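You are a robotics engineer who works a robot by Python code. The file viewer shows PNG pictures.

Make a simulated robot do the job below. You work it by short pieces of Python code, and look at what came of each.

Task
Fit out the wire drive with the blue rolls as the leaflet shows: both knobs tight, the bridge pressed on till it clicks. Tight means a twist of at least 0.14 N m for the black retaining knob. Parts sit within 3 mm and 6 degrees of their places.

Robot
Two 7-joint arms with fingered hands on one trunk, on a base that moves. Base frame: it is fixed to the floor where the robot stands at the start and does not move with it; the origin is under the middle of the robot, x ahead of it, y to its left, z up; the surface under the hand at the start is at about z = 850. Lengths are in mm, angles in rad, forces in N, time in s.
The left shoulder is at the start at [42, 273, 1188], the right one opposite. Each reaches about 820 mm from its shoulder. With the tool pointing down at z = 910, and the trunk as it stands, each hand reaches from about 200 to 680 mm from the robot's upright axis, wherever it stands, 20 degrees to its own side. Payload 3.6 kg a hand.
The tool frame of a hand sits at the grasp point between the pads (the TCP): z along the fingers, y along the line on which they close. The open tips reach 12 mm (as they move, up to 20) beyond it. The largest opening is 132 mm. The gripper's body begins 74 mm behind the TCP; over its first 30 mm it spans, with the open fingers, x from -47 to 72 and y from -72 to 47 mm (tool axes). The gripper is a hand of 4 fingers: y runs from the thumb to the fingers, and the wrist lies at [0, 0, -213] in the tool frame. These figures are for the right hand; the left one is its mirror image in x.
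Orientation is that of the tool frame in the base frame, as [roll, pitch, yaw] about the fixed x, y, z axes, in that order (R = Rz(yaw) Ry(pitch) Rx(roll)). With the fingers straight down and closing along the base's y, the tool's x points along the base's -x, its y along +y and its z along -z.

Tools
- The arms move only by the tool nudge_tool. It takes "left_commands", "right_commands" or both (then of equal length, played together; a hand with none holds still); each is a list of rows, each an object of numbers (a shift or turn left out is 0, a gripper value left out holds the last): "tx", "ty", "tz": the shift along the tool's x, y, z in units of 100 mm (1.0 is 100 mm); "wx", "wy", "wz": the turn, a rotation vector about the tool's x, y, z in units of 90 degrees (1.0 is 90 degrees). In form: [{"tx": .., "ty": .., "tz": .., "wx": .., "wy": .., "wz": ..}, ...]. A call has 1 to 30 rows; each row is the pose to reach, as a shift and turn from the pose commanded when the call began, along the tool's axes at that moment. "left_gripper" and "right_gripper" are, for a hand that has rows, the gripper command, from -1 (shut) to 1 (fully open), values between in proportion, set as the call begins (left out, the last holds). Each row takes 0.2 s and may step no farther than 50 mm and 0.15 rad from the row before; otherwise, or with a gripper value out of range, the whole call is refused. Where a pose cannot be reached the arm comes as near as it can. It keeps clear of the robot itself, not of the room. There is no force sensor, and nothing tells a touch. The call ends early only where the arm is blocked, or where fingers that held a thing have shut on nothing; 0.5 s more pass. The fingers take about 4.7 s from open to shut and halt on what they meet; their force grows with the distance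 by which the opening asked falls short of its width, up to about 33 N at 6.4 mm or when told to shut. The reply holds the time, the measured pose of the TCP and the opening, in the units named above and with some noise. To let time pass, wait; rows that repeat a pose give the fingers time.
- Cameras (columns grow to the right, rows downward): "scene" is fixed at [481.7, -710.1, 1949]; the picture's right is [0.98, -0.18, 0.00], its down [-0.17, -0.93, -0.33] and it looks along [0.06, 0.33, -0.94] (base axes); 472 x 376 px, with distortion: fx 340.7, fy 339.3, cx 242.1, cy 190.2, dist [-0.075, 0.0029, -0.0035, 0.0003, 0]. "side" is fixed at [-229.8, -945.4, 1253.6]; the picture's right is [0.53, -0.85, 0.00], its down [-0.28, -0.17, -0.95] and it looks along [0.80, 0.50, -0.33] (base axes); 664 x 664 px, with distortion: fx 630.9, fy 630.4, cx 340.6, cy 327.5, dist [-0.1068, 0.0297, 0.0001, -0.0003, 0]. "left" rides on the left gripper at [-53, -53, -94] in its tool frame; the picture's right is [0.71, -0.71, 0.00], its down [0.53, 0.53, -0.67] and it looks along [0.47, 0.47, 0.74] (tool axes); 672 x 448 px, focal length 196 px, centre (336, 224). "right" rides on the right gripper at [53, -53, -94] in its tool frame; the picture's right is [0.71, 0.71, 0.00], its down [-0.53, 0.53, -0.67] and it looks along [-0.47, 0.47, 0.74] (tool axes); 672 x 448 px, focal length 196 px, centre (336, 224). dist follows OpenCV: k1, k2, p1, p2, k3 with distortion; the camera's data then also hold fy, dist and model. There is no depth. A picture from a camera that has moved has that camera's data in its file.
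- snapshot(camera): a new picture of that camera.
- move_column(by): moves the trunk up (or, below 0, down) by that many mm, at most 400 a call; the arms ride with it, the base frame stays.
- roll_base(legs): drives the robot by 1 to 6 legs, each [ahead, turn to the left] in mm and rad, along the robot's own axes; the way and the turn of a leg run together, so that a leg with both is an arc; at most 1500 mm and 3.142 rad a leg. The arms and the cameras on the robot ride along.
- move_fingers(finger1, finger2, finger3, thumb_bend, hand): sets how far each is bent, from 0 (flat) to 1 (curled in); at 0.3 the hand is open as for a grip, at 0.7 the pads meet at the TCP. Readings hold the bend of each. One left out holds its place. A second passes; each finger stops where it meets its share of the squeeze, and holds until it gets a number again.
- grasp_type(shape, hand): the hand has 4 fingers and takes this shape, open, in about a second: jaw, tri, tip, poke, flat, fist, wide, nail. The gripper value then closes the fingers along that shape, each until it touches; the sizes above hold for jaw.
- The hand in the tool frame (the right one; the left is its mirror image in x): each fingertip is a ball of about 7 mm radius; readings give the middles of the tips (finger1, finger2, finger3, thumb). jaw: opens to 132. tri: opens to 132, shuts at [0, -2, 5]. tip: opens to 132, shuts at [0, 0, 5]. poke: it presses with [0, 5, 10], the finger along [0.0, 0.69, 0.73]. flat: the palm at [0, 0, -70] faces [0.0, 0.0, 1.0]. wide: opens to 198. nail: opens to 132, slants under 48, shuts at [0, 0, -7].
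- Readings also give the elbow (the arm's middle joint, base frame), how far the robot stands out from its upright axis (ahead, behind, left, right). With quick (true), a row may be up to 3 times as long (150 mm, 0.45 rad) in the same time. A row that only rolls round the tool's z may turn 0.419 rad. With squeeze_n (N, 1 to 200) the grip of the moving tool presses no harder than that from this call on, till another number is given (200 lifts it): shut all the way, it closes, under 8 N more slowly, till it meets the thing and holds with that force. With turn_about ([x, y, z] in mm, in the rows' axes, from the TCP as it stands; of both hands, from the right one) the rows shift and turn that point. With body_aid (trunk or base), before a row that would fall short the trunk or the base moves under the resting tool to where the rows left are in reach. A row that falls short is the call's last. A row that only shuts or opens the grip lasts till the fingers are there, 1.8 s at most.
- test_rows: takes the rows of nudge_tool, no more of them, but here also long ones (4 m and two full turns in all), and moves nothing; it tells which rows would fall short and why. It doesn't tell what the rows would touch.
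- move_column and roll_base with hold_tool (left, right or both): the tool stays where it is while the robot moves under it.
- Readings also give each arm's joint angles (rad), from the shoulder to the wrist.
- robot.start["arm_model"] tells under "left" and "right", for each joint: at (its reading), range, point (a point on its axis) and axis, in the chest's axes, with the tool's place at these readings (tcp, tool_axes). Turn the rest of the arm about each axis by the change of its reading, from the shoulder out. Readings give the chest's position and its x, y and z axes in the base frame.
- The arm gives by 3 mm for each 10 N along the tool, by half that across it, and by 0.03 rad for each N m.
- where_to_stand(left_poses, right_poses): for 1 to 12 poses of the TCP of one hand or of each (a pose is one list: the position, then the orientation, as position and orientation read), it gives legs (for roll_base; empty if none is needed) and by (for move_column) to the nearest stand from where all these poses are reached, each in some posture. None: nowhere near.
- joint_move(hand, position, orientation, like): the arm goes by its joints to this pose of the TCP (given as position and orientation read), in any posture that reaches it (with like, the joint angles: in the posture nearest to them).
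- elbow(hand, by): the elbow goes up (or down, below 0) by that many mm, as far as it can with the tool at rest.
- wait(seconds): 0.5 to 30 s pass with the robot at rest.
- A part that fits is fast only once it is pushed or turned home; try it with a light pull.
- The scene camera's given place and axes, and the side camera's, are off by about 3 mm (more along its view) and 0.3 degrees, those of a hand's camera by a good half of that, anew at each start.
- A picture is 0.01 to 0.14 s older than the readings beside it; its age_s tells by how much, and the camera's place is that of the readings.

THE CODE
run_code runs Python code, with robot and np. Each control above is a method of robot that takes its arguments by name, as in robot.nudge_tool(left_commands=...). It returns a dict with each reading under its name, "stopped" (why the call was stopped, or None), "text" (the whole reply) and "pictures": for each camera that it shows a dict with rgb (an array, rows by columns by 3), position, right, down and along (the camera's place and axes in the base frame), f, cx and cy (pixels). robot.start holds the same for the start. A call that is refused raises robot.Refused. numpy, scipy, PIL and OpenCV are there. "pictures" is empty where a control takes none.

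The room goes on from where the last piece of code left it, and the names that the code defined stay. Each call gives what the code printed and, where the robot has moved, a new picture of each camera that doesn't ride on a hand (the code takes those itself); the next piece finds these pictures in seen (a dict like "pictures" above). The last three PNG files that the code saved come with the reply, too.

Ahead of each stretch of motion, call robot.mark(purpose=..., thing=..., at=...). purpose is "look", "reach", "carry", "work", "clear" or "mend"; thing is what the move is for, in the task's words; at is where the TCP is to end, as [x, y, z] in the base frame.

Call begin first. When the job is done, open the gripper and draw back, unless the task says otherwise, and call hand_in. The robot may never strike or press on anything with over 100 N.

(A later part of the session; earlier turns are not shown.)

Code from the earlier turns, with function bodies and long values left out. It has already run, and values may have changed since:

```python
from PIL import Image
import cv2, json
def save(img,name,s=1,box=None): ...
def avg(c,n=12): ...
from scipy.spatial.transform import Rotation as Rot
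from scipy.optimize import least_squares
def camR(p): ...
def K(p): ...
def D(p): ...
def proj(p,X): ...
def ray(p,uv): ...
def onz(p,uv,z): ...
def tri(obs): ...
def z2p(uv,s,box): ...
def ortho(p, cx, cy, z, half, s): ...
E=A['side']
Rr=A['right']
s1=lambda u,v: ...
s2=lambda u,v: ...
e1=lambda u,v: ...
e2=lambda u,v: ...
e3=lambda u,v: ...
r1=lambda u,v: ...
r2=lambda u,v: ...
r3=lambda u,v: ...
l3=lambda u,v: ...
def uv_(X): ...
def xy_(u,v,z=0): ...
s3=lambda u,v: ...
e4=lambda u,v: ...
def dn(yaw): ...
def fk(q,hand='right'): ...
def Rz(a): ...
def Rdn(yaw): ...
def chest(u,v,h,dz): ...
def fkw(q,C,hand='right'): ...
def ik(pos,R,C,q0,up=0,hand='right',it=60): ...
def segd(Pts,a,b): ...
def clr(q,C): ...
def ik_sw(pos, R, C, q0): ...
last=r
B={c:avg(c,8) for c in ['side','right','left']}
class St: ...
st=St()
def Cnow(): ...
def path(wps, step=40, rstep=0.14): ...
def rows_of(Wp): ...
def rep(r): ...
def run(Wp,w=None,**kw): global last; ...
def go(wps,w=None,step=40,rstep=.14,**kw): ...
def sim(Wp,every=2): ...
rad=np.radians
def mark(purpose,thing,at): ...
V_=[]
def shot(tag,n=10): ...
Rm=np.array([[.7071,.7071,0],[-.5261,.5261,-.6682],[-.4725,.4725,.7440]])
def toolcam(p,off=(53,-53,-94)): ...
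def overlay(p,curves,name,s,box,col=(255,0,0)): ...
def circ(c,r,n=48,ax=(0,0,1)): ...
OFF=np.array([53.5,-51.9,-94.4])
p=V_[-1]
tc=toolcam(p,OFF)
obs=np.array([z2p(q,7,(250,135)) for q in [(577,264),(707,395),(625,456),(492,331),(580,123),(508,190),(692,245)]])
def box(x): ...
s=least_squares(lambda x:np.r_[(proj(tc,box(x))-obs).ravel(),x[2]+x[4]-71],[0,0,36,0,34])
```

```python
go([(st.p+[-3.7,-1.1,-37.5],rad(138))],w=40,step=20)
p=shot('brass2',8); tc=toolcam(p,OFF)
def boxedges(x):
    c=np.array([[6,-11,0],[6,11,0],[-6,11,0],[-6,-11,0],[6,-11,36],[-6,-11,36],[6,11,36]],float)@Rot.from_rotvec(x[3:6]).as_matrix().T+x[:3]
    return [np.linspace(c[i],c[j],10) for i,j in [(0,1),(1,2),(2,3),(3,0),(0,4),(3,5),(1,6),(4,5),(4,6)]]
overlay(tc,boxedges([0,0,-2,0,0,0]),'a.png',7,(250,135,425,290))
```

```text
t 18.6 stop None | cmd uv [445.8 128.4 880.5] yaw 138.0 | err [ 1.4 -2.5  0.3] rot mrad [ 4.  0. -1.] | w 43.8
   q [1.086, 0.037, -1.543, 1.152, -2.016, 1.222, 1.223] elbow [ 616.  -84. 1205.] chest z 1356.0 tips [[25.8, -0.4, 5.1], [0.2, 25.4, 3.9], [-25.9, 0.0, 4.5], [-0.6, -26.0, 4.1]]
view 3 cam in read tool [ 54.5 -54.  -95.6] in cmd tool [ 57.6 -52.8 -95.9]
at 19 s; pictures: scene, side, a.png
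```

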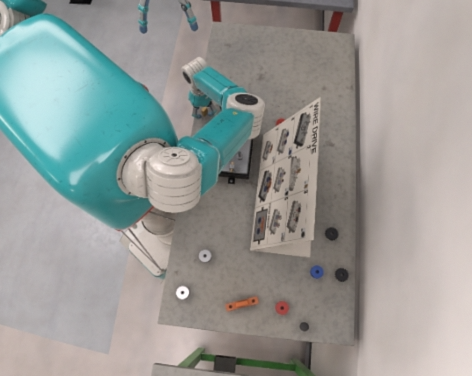

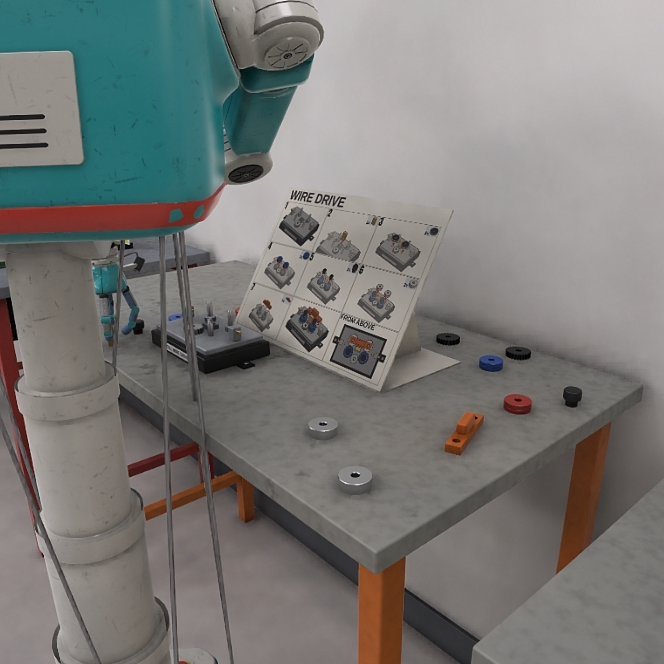

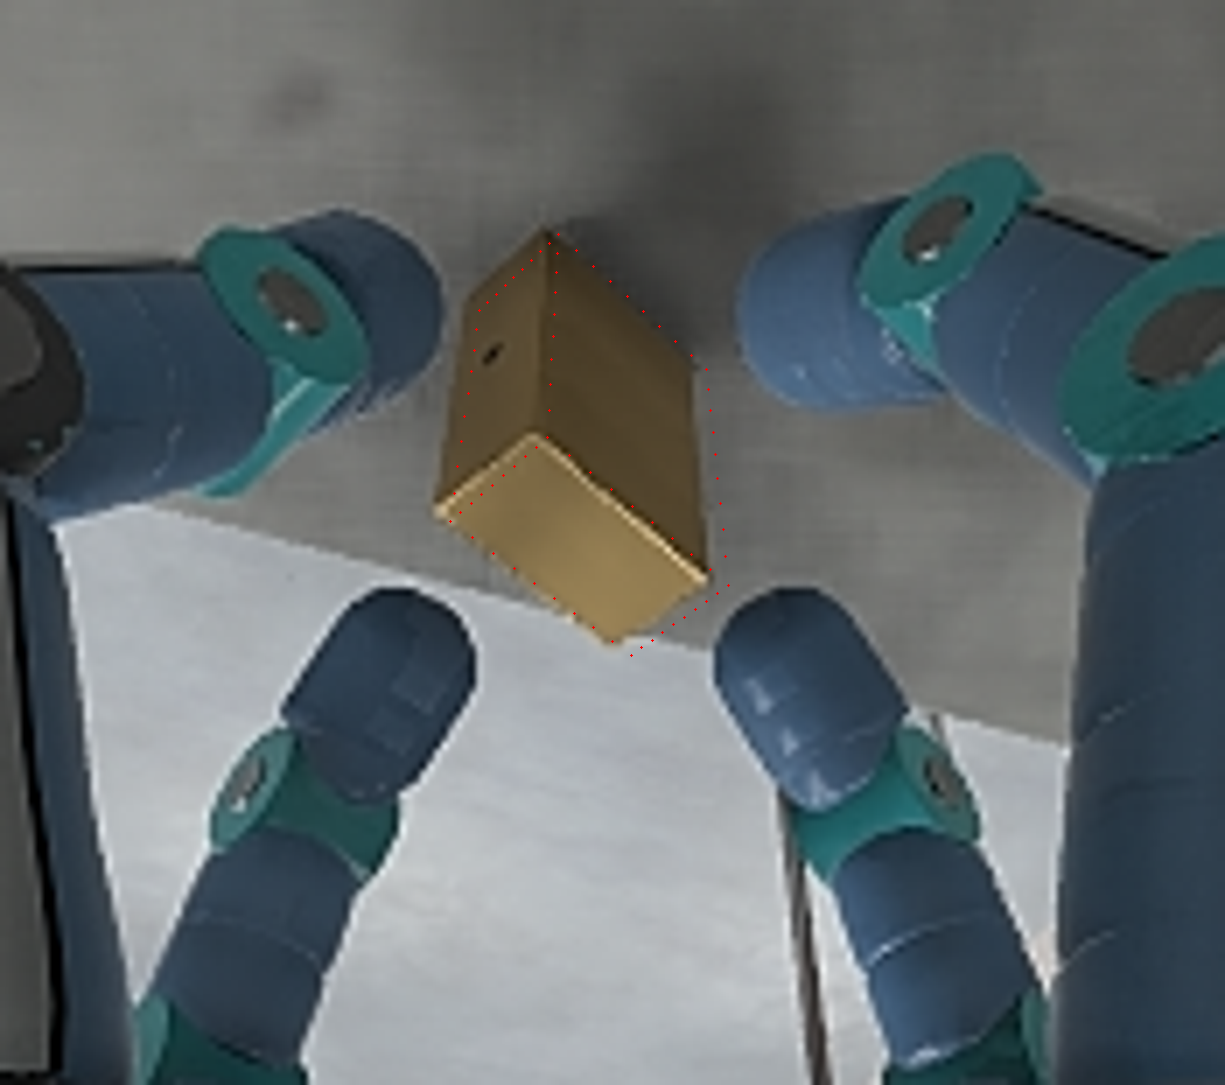

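```python
def grip(w,n=1,**kw): return run(np.array([np.r_[st.p,st.yaw]]*n),w,**kw)
grip(0,squeeze_n=12)
p=shot('brass3',8); tc=toolcam(p,OFF)
overlay(tc,boxedges([0,0,-2,0,0,0]),'a.png',7,(250,135,425,290))
```

```text
t 20.6 stop None | cmd uv [445.8 128.4 880.5] yaw 138.0 | err [ 1.1 -2.9  0.5] rot mrad [ 4.  0. -1.] | w 22.2
   q [1.086, 0.037, -1.543, 1.155, -2.018, 1.223, 1.225] elbow [ 617.  -85. 1204.] chest z 1356.0 tips [[10.3, -0.6, 5.5], [0.6, 8.9, 3.5], [-9.9, -0.8, 4.7], [0.1, -21.0, 2.9]]
view 4 cam in read tool [ 54.5 -54.  -95.7] in cmd tool [ 57.6 -52.3 -96.2]
at 21 s; pictures: scene, side, a.png
```

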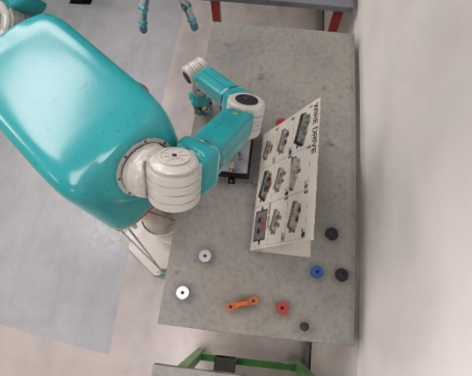

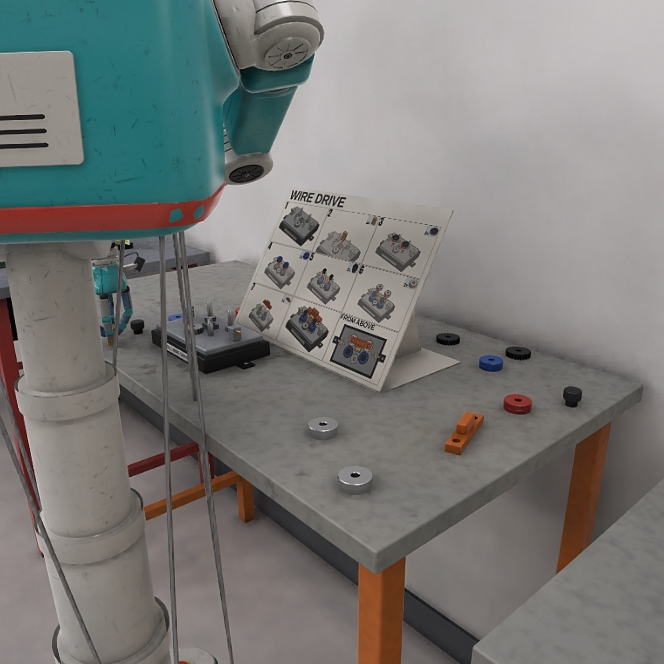

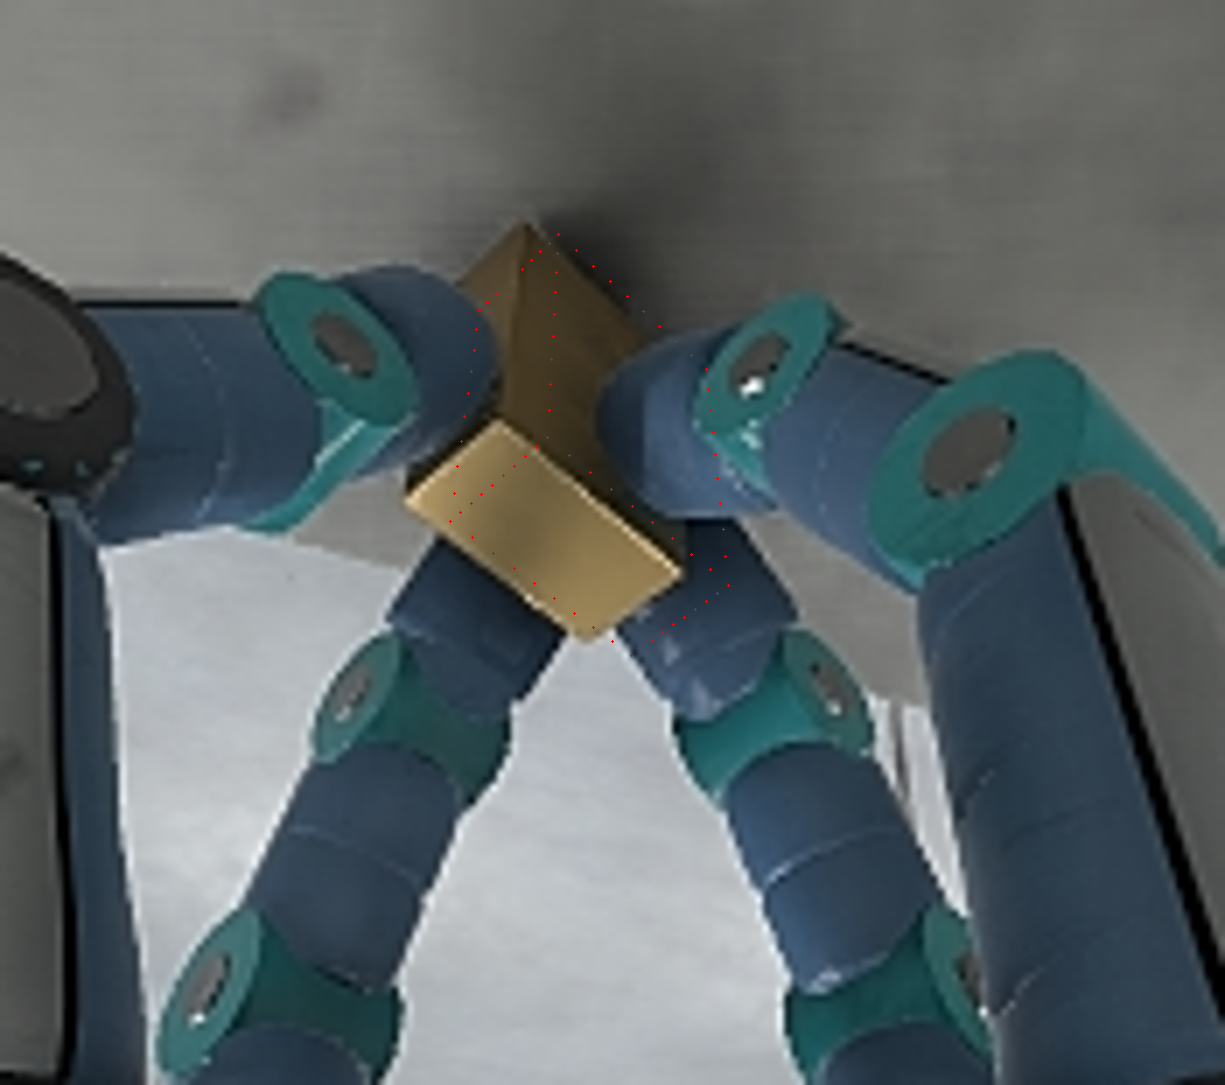

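```python
st.p=st.p+np.array([1.7,-2.4,.3])
sock=np.array([551,-179.1,0]); y=rad(164); tg=sock-Rdn(y)@[0,-5.5,0]
mark('carry','brass wire guide',tg+[0,0,917])
go([(st.p+[0,0,45],st.yaw),(xy_(480,85,975),rad(148)),(tg+[-6,14,978],y),(tg+[0,0,945],y)],step=30)
p=shot('sock1',16); tc=toolcam(p,OFF)
save(p['rgb'],'b.png',2)
save(p['rgb'],'a.png',7,(250,105,425,260))
```

```text
t 23.5 stop None | cmd uv [579.2 -21.7 945. ] yaw 164.0 | err [ 1.2  0.2 -1.7] rot mrad [-7.  4. -2.] | w 22.3
   q [1.096, 0.717, -1.613, 1.972, -2.059, 1.232, 0.93] elbow [ 779. -204. 1270.] chest z 1357.0 tips [[10.3, -0.6, 5.5], [-0.2, 8.9, 4.7], [-9.9, -0.8, 4.7], [0.1, -21.0, 2.9]]
view 5 cam in read tool [ 53.4 -53.5 -93.9] in cmd tool [ 54.8 -54.6 -91.7]
at 24 s; pictures: scene, side, b.png, a.png
```

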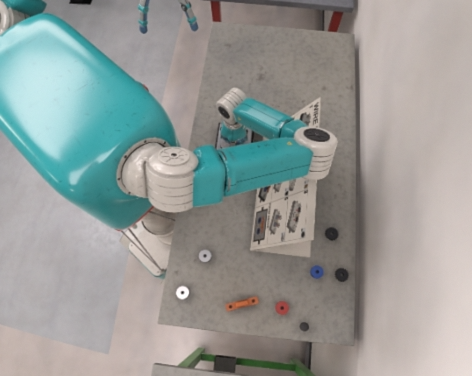

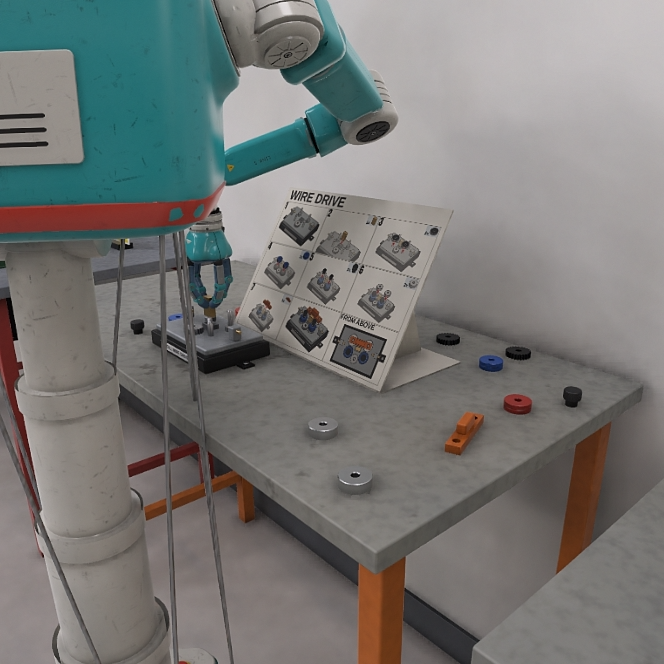

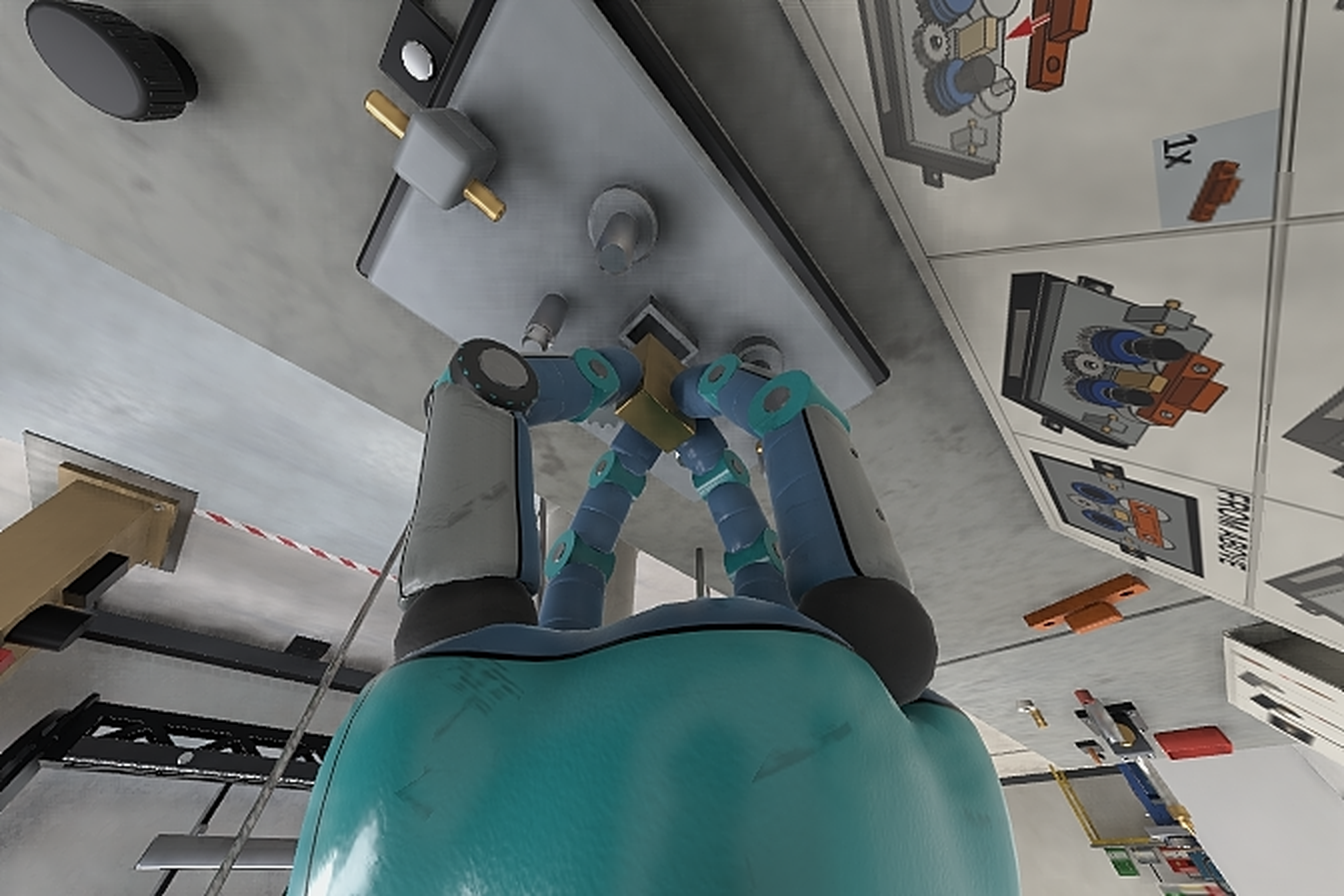

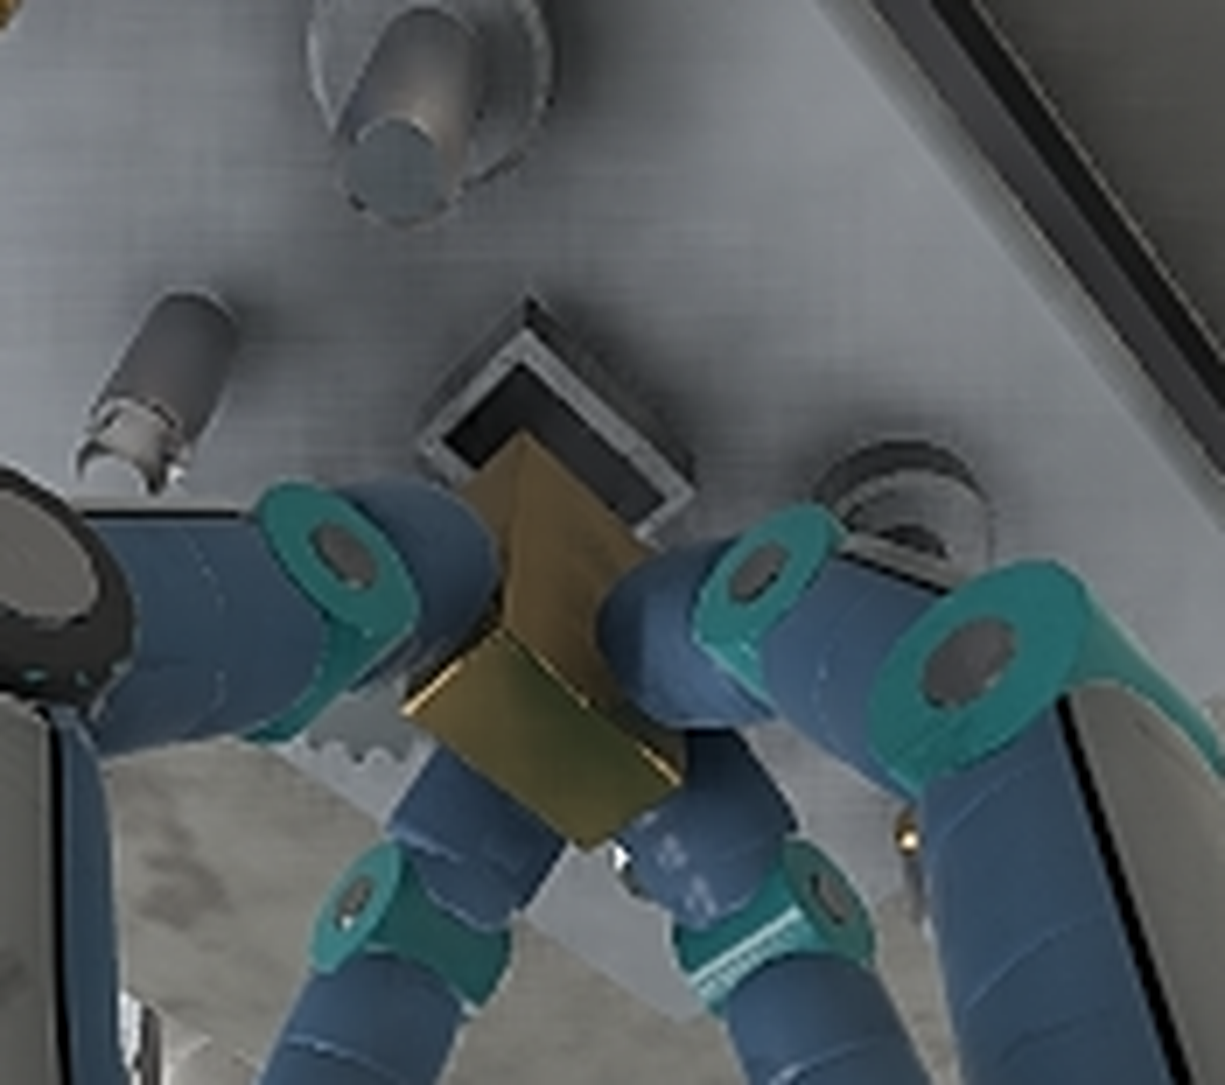

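```python
def enh(img,lo_=20,hi_=200,g=1): return (np.clip((img.astype(float)-lo_)/(hi_-lo_),0,1)**g*255).astype(np.uint8)
save(enh(V_[5]['rgb'],40,170),'a.png',8,(170,10,350,190))
save(enh(V_[1]['rgb'],40,230),'b.png',14,(318,98,412,180))
save(enh(E['rgb'],30,200),'c.png',16,(172,294,250,346))
```

```text
at 24 s; pictures: a.png, b.png, c.png
```

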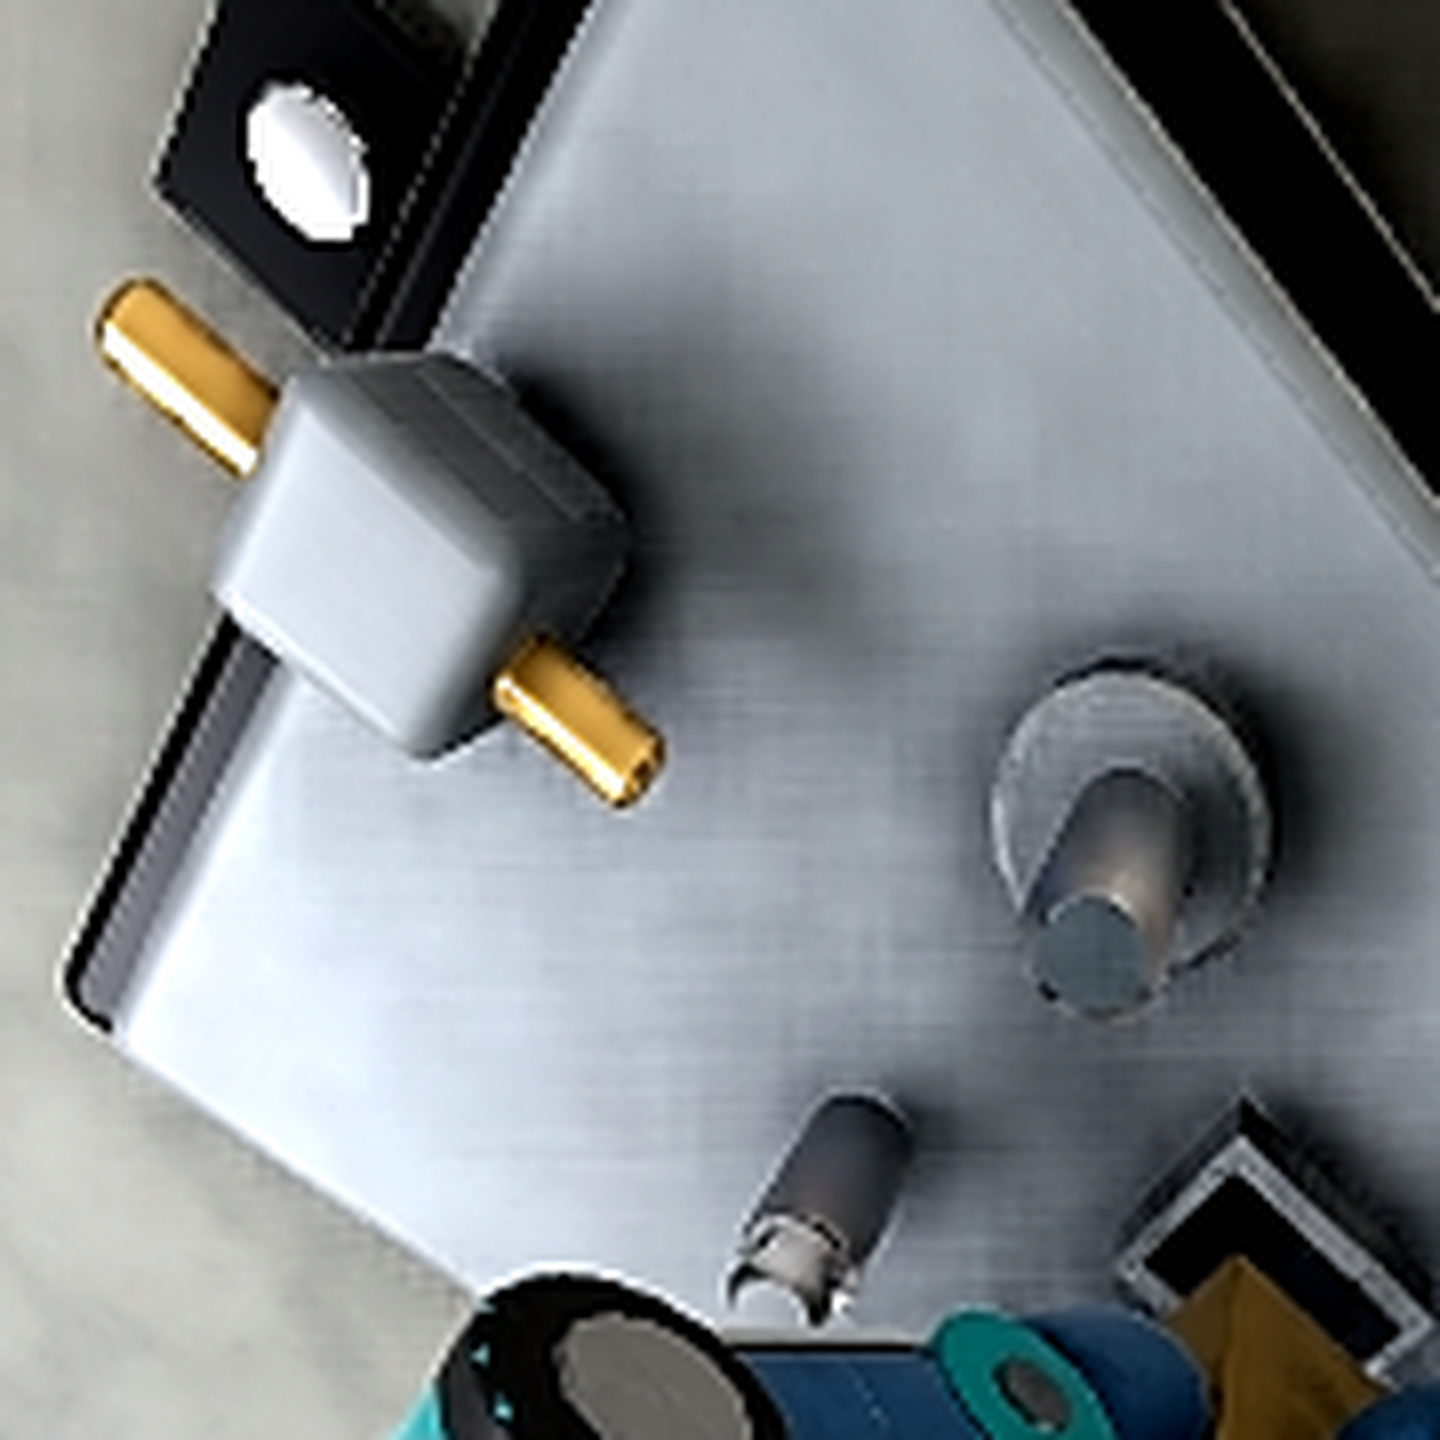

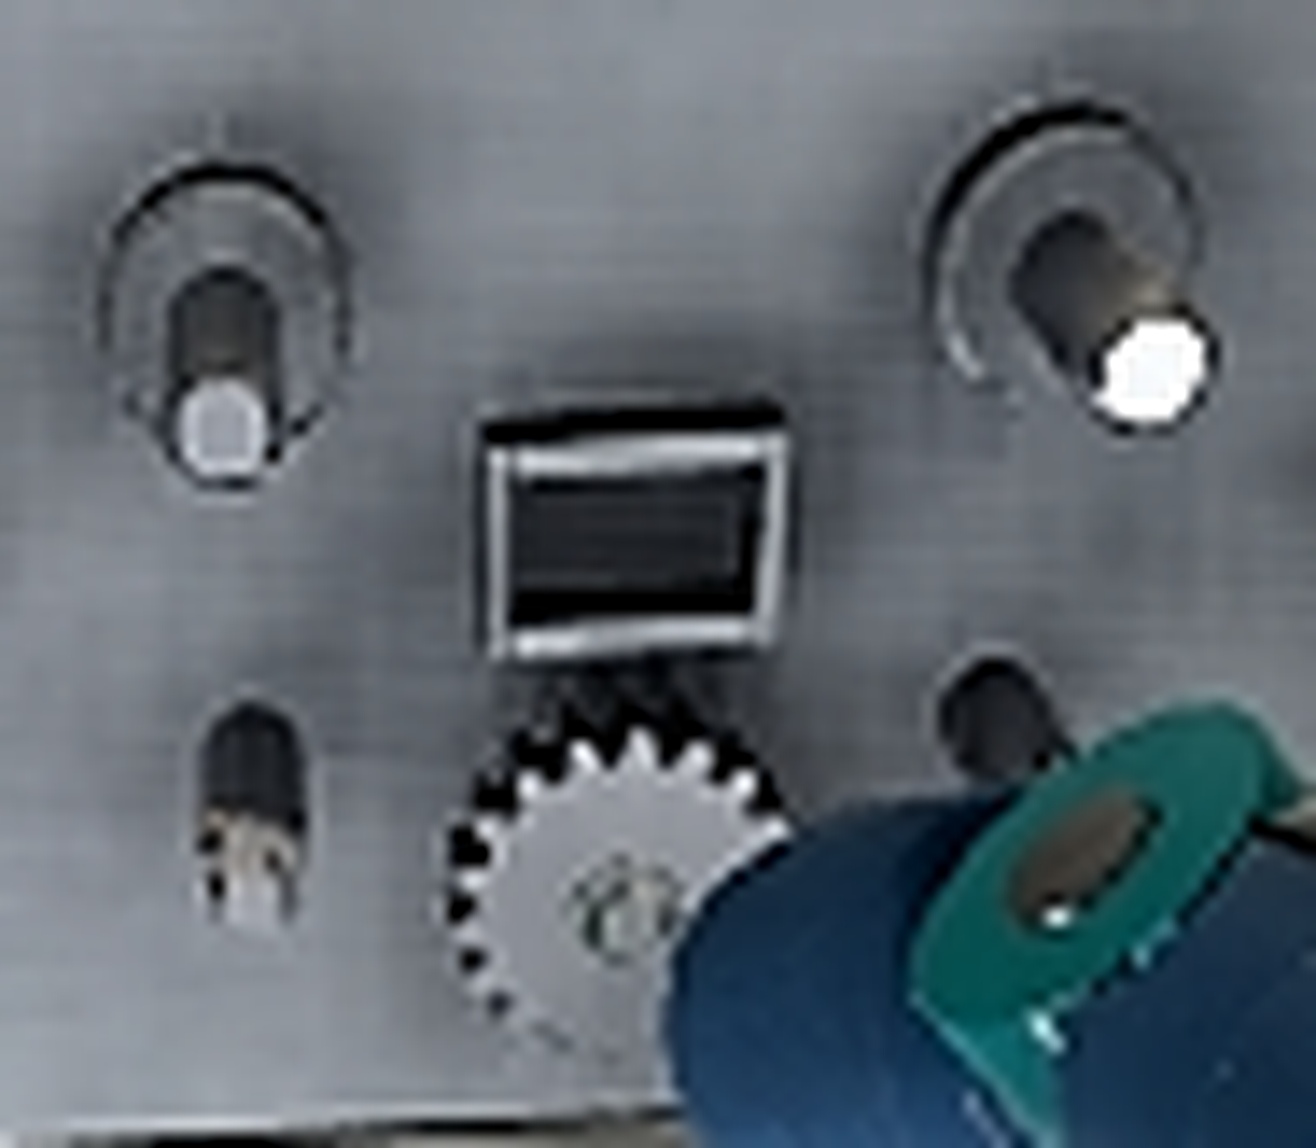

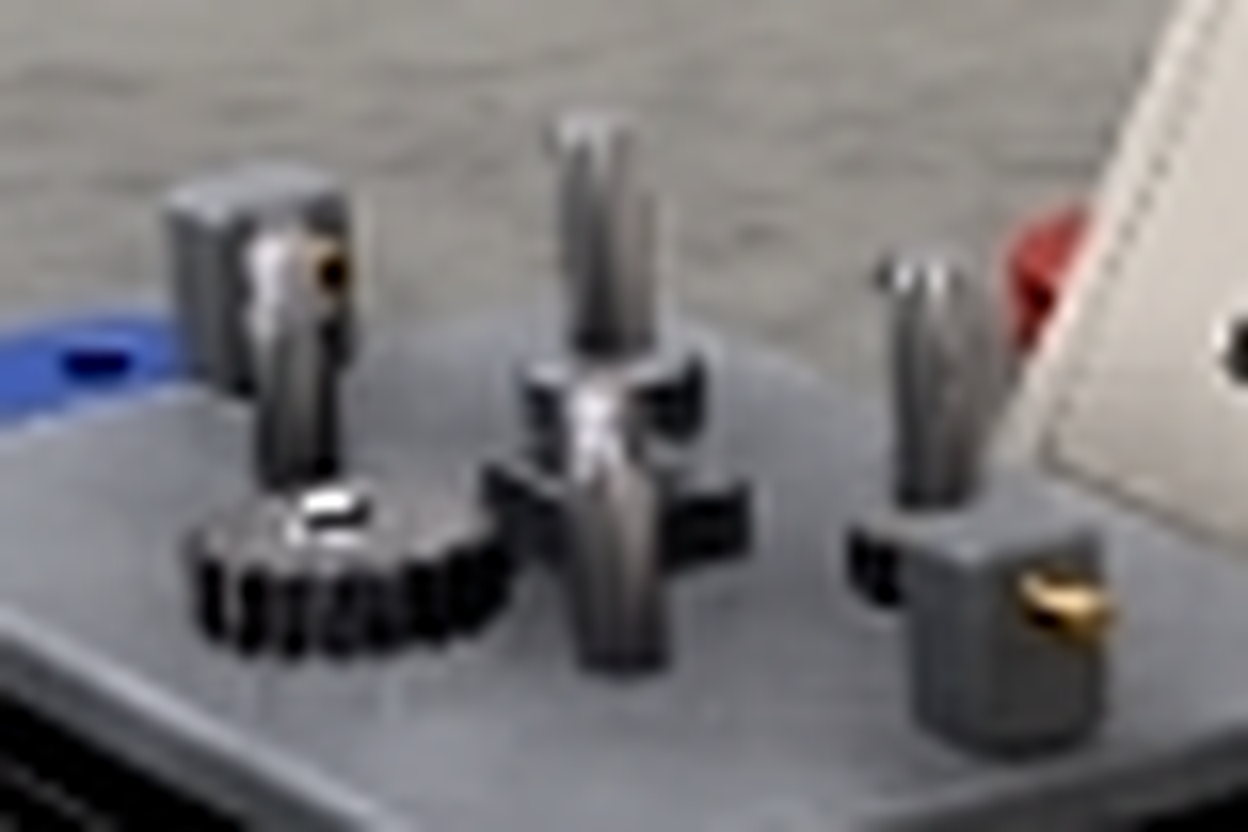

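```python
M0=dict(X=551,Y=-179,Z=883,psi=rad(-16.4),pu=21,pv=36,ph=39,ch=9,su=-21,sv=35,sh=33,ox=9.5,oy=14.5,kh=9,ix=6.5,iy=11.5,bu=-5,bv=105,bh=-30,n1=56,n2=86,nh=18,gu=-35,gh=13,lu=10,lv=115,lh=-32)
def feats(m):
    F={'pinion':[m['gu'],0,m['gh']]}
    for s,n in [(1,'L'),(-1,'R')]:
        F['pin'+n]=[m['pu'],s*m['pv'],m['ph']]; F['col'+n]=[m['pu'],s*m['pv'],m['ch']]
        F['sh'+n]=[m['su'],s*m['sv'],m['sh']]; F['sb'+n]=[m['su'],s*m['sv'],0]
        F['bolt'+n]=[m['bu'],s*m['bv'],m['bh']]; F['ni'+n]=[0,s*m['n1'],m['nh']]; F['no'+n]=[0,s*m['n2'],m['nh']]
        for t,k in [(1,'F'),(-1,'N')]:
            F['o'+k+n]=[t*m['ox'],s*m['oy'],m['kh']]; F['i'+k+n]=[t*m['ix'],s*m['iy'],m['kh']]; F['b'+k+n]=[t*m['ox'],s*m['oy'],0]
            F['lug'+k+n]=[m['bu']+t*m['lu'],s*m['lv'],m['lh']]
    return {k:Rz(m['psi'])@np.array(v,float)+[m['X'],m['Y'],m['Z']] for k,v in F.items()}
OB={}
def addobs(view,s,box,sig=.35,**k):
    OB.setdefault(view,{}).update({n:(np.array(z2p(q,s,box)),sig) for n,q in k.items()})
addobs(1,14,(318,98),pinL=(224,426),pinR=(1151,368),colL=(226,322),colR=(1066,266),oFL=(484,447),oFR=(792,430),oNR=(775,643),oNL=(487,661),iFL=(510,480),iFR=(763,463),iNR=(752,613),iNL=(511,628),sbL=(252,755),sbR=(992,718),pinion=(630,920))
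addobs(1,14,(318,98),.7,shL=(250,900))
addobs(1,7,(265,60),.5,boltL=(126,502),boltR=(1225,428),noL=(133,589),niL=(335,579),niR=(1060,532),noR=(1277,518),lugFL=(69,437),lugNL=(93,559),lugFR=(1287,358))
addobs(5,8,(170,10),pinL=(1092,955),colL=(1131,829),niL=(643,771),noL=(117,307),boltL=(307,162),lugNL=(155,188))
addobs(5,8,(170,10),.7,shL=(769,1320),sbL=(856,1150))
addobs(5,7,(250,105),oFL=(527,331),oFR=(697,491),oNL=(417,446),iFL=(522,362),iFR=(664,495),iNL=(443,441),bFL=(531,296))
addobs('E',16,(172,294),.4,pinL=(598,122),pinR=(935,264),shL=(285,232),shR=(608,392),sbR=(622,660),colL=(615,345),colR=(937,497),niL=(327,270),pinion=(331,500))
addobs('E',16,(172,294),.7,noR=(1095,615),oFR=(752,484),bFR=(752,548),oNL=(483,462))
addobs('E',7,(90,280),.5,boltR=(1090,582),lugNR=(1073,612),lugFR=(1155,592))
addobs(2,8,(560,60),1,pinion=(590,752))
addobs(2,8,(560,60),2,sbL=(335,275))
def corr(p,d,mt=None):
    q=dict(p); R=camR(p); pos=np.array(p['position'],float)
    if mt is not None:
        Rt=R.T@Rm; pos=pos+Rt@mt[:3]; R=Rot.from_rotvec(mt[3:6]/1000).as_matrix()@R; q['f']=p['f']*(1+mt[6]/1000)
    R=R@Rot.from_rotvec(d[3:]/1000).as_matrix(); q.update(position=pos+d[:3],right=R[0],down=R[1],along=R[2]); return q
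def BA(verbose=True):
    global M,MT,CV,FT
    ks=list(M0); vs=list(OB); n=len(ks)
    def un(x):
        m=dict(zip(ks,x[:n])); mt=x[n:n+7]
        return m,mt,{v:(corr(E,x[n+7+6*i:n+13+6*i]) if v=='E' else corr(V_[v],x[n+7+6*i:n+13+6*i],mt)) for i,v in enumerate(vs)}
    def f(x):
        m,mt,cv=un(x); F=feats(m); r=[mt/[1.5,1.5,1.5,3,3,3,2]]
        tcn=toolcam(V_[2]); tcc=corr(tcn,np.zeros(6),mt); tips=[[34,0,5],[0,34,5],[-34,0,5],[0,-34,5]]
        r.append((proj(tcc,tips)-proj(tcn,tips)-np.array([[-2.1,-1.6],[-1.6,-.7],[-1.5,-.7],[-2.2,-1.4]])).ravel()/.7)
        for i,v in enumerate(vs):
            r.append(x[n+7+6*i:n+13+6*i]/([4,4,4,5,5,5] if v=='E' else [.6,.6,.6,1,1,1]))
            names=list(OB[v]); uv=proj(cv[v],[F[k] for k in names])
            r.append(((uv-[OB[v][k][0] for k in names])/np.array([OB[v][k][1] for k in names])[:,None]).ravel())
        return np.concatenate(r)
    s=least_squares(f,np.r_[list(M0.values()),np.zeros(7+6*len(vs))],loss='soft_l1',f_scale=2)
    M,MT,CV=un(s.x); FT=feats(M); sd=np.sqrt(np.diag(np.linalg.inv(s.jac.T@s.jac)))
    if verbose:
        print({k:(round(float(M[k]),2),round(float(sd[i]),2)) for i,k in enumerate(ks)},'psi',np.degrees(M['psi'])); print('mount',MT,sd[n:n+7])
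        for i,v in enumerate(vs):
            print(v,s.x[n+7+6*i:n+13+6*i],{k:(proj(CV[v],FT[k])[0]-OB[v][k][0]).round(1).tolist() for k in OB[v] if np.abs(proj(CV[v],FT[k])[0]-OB[v][k][0]).max()>.5})
BA()
def tcam(p): return corr(toolcam(p),np.zeros(6),MT)
def toolpose(c):
    t=tcam(V_[0]); R=camR(c).T@camR(t); return c['position']-R@t['position'],R
p=V_[5]; tc=tcam(p)
obs=np.array([z2p(q,7,(250,105)) for q in [(501,628),(684,782),(586,851),(404,712),(526,431)]])
cb=np.array([[6,-11,0],[6,11,0],[-6,11,0],[-6,-11,0],[6,-11,36]],float)
s=least_squares(lambda x:np.r_[(proj(tc,cb@Rot.from_rotvec(x[3:]).as_matrix().T+x[:3])-obs).ravel()/.3,x[0]/.4,x[3:5]/.02],[0,-5,-2,0,0,0]); print(s.x,np.degrees(s.x[3:]),s.fun)
tp,tR=toolpose(CV[5]); bot=tp+tR@(s.x[:3]+Rot.from_rotvec(s.x[3:]).apply([0,0,36])); print('tool',tp,'bottom',bot,'top',tp+tR@s.x[:3])
print(np.degrees(Rot.from_matrix(tR@Rot.from_rotvec(s.x[3:]).as_matrix()@Rdn(M['psi']+np.pi).T).as_rotvec()))
```

```text
{'X': (551.37, 0.66), 'Y': (-179.21, 0.57), 'Z': (889.53, 1.04), 'psi': (-0.29, 0.0), 'pu': (20.69, 0.22), 'pv': (35.71, 0.21), 'ph': (37.87, 0.68), 'ch': (9.27, 0.7), 'su': (-20.81, 0.29), 'sv': (35.92, 0.26), 'sh': (32.04, 0.67), 'ox': (9.15, 0.14), 'oy': (13.0, 0.15), 'kh': (8.61, 0.54), 'ix': (6.35, 0.14), 'iy': (10.97, 0.14), 'bu': (0.05, 0.32), 'bv': (111.68, 0.51), 'bh': (-33.82, 0.88), 'n1': (64.16, 0.34), 'n2': (99.85, 0.48), 'nh': (16.33, 0.61), 'gu': (-34.13, 0.46), 'gh': (13.06, 0.67), 'lu': (11.73, 0.25), 'lv': (121.15, 0.51), 'lh': (-36.74, 0.78)} psi -16.45582763392991
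mount [ 0.413  1.085  0.336  3.976 -0.493  1.099  0.915] [0.45  0.414 0.66  2.711 2.188 2.203 1.99 ]
1 [ 0.028  0.293 -0.213 -0.145 -0.066 -0.163] {'niL': [-0.5, -0.4], 'noR': [-0.9, -0.0], 'lugNL': [0.7, 0.0]}
5 [-0.294 -0.485  0.61   0.423 -0.342  0.134] {'pinL': [0.1, -0.6], 'colL': [0.2, 0.9], 'shL': [0.0, -1.1], 'oNL': [-0.7, -0.0]}
E [-0.012 -0.244  2.235  0.801  2.52   0.248] {'pinR': [-0.4, -0.6], 'shR': [-0.3, -0.6], 'colL': [-0.1, 0.5], 'pinion': [0.7, -0.3], 'noR': [0.1, 0.7]}
2 [ 0.264  0.173 -0.404 -0.251  0.125 -0.091] {'pinion': [-0.6, -0.9], 'sbL': [1.2, 0.4]}
[-1.298 -4.095 -2.365 -0.018 -0.008  0.018] [-1.038 -0.465  1.035] [ 0.227 -1.042  1.264  0.455  0.781  1.462 -0.741 -0.483 -0.504 -1.119 -3.246 -0.906 -0.406]
tool [ 550.961 -184.189  943.725] bottom [ 550.28  -180.628  910.078] top [ 550.86  -179.882  946.066]
[-1.193  0.916 -0.727]
at 24 s; pictures: none, as the robot has not moved
```

```python
o2=np.array([z2p(q,7,(250,135)) for q in [(577,264),(707,395),(625,456),(492,331),(580,123),(508,190),(692,245)]])
o3=np.array([z2p(q,7,(250,135)) for q in [(533,431),(712,577),(615,647),(434,513),(548,228),(465,303),(691,358)]])
o4=np.array([z2p(q,7,(250,135)) for q in [(500,418),(684,572),(586,642),(403,501),(526,221)]])
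def cbx(d): return np.array([[1,-1,0],[1,1,0],[-1,1,0],[-1,-1,0],[1,-1,1],[-1,-1,1],[1,1,1]],float)*d
def f(x):
    d=x[:3]; Wd=cbx(d)@Rdn(x[6]).T+x[3:6]
    return np.r_[(proj(corr(V_[2],np.r_[x[7:10],0,0,0],MT),Wd)-o2).ravel()/.3,(proj(corr(V_[3],np.r_[x[10:13],0,0,0],MT),Wd)-o3).ravel()/.3,x[7:13]/.6,
      (proj(tc,cbx(d)[:5]@Rot.from_rotvec(x[16:19]).as_matrix().T+x[13:16])-(obs+o4)/2).ravel()/.25,x[13]/.3,x[16:18]/.02,(x[5]-d[2]-849.5)/1]
s=least_squares(f,[6,11,35,465,-3,883,rad(138),0,0,0,0,0,0,0,-5,-2,0,0,0]); print(s.x,s.fun)
x=s.x; Rb=Rot.from_rotvec(x[16:19]).as_matrix()
bot=tp+tR@(x[13:16]+Rb@[0,0,x[2]]); print('bottom',bot,'top',tp+tR@x[13:16],'socket',M['X'],M['Y'])
print(np.degrees(Rot.from_matrix(tR@Rb@Rdn(M['psi']+np.pi).T).as_rotvec()))
e=avg('side',4); ec=dict(CV['E'],rgb=e['rgb'])
cw=(cbx(x[:3])@Rb.T+x[13:16])@tR.T+tp
overlay(ec,[np.linspace(cw[i],cw[i]+cw[4]-cw[0],15) for i in range(4)]+[list(FT.values())],'a.png',16,(180,285,250,346))
```

```text
[  5.897  10.572  35.185 467.868  -4.068 885.577   2.408   0.655  -0.124  -0.378  -0.655   0.124   0.057  -0.244  -5.146  -4.209  -0.02   -0.005   0.012] [-0.759 -0.4   -0.159  0.507  0.121 -0.246  0.384  0.385 -0.003  0.522  0.905 -1.647 -0.243  0.319 -0.656 -0.177 -0.438 -0.581 -0.478 -0.376  0.4    0.677
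 -0.599 -0.423  1.124  0.231  0.846  1.058  1.092 -0.206 -0.63  -1.092  0.206  0.094  0.522 -0.457  0.213 -0.627 -0.243  0.634 -0.348  0.717  0.108 -0.497
 -0.814 -1.02  -0.258  0.892]
bottom [ 551.683 -179.991  912.73 ] top [ 552.171 -179.154  947.901] socket 551.3716331324003 -179.2093130538293
[-1.366  0.791 -0.376]
at 24 s; pictures: a.png
```

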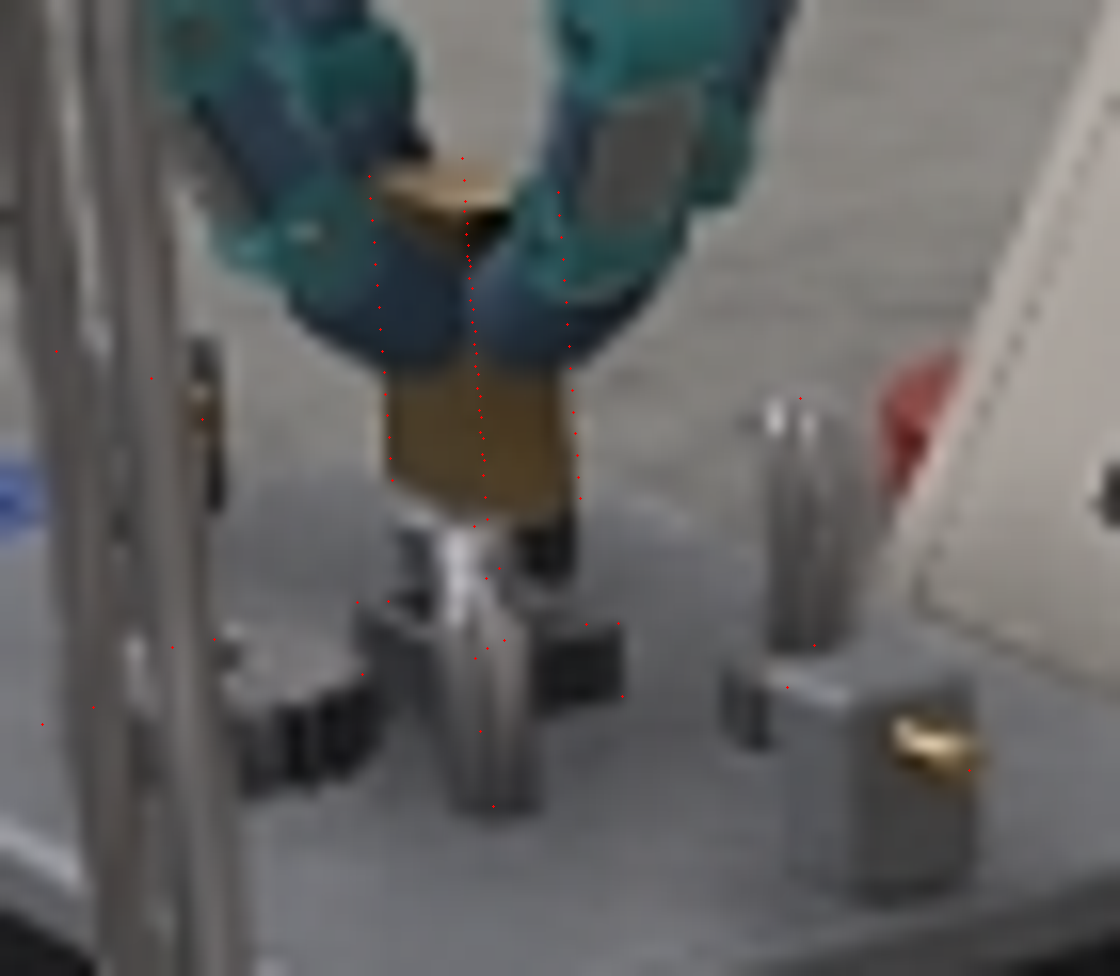

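```python
BR=(x[:3].copy(),x[13:16].copy(),Rb.copy())
go([(st.p+[-.1,.6,-12],st.yaw+rad(.4))],step=8)
p=shot('sock2',16)
save(enh(p['rgb'],20,170),'a.png',14,(295,135,375,215))
e=avg('side',4); ec=dict(CV['E'],rgb=e['rgb'])
cw=(cbx(BR[0])-[0,0,BR[0][2]])@Rdn(M['psi']+np.pi).T+[M['X'],M['Y'],900.5]
overlay(ec,[np.linspace(cw[i],cw[i]+cw[4]-cw[0],15) for i in range(4)]+[list(FT.values())],'b.png',16,(180,285,250,346))
```

```text
t 24.4 stop None | cmd uv [578.9 -21.2 933. ] yaw 164.4 | err [ 0.9 -0.6 -1. ] rot mrad [2. 1. 0.] | w 21.9
   q [1.077, 0.705, -1.623, 1.948, -2.086, 1.213, 0.92] elbow [ 778. -201. 1261.] chest z 1357.0 tips [[10.3, -0.6, 5.5], [-0.2, 8.9, 4.7], [-9.9, -0.8, 4.7], [-0.3, -21.7, 4.1]]
view 6 cam in read tool [ 51.5 -53.9 -95.5] in cmd tool [ 52.6 -53.4 -94.5]
at 24 s; pictures: scene, side, a.png, b.png
```

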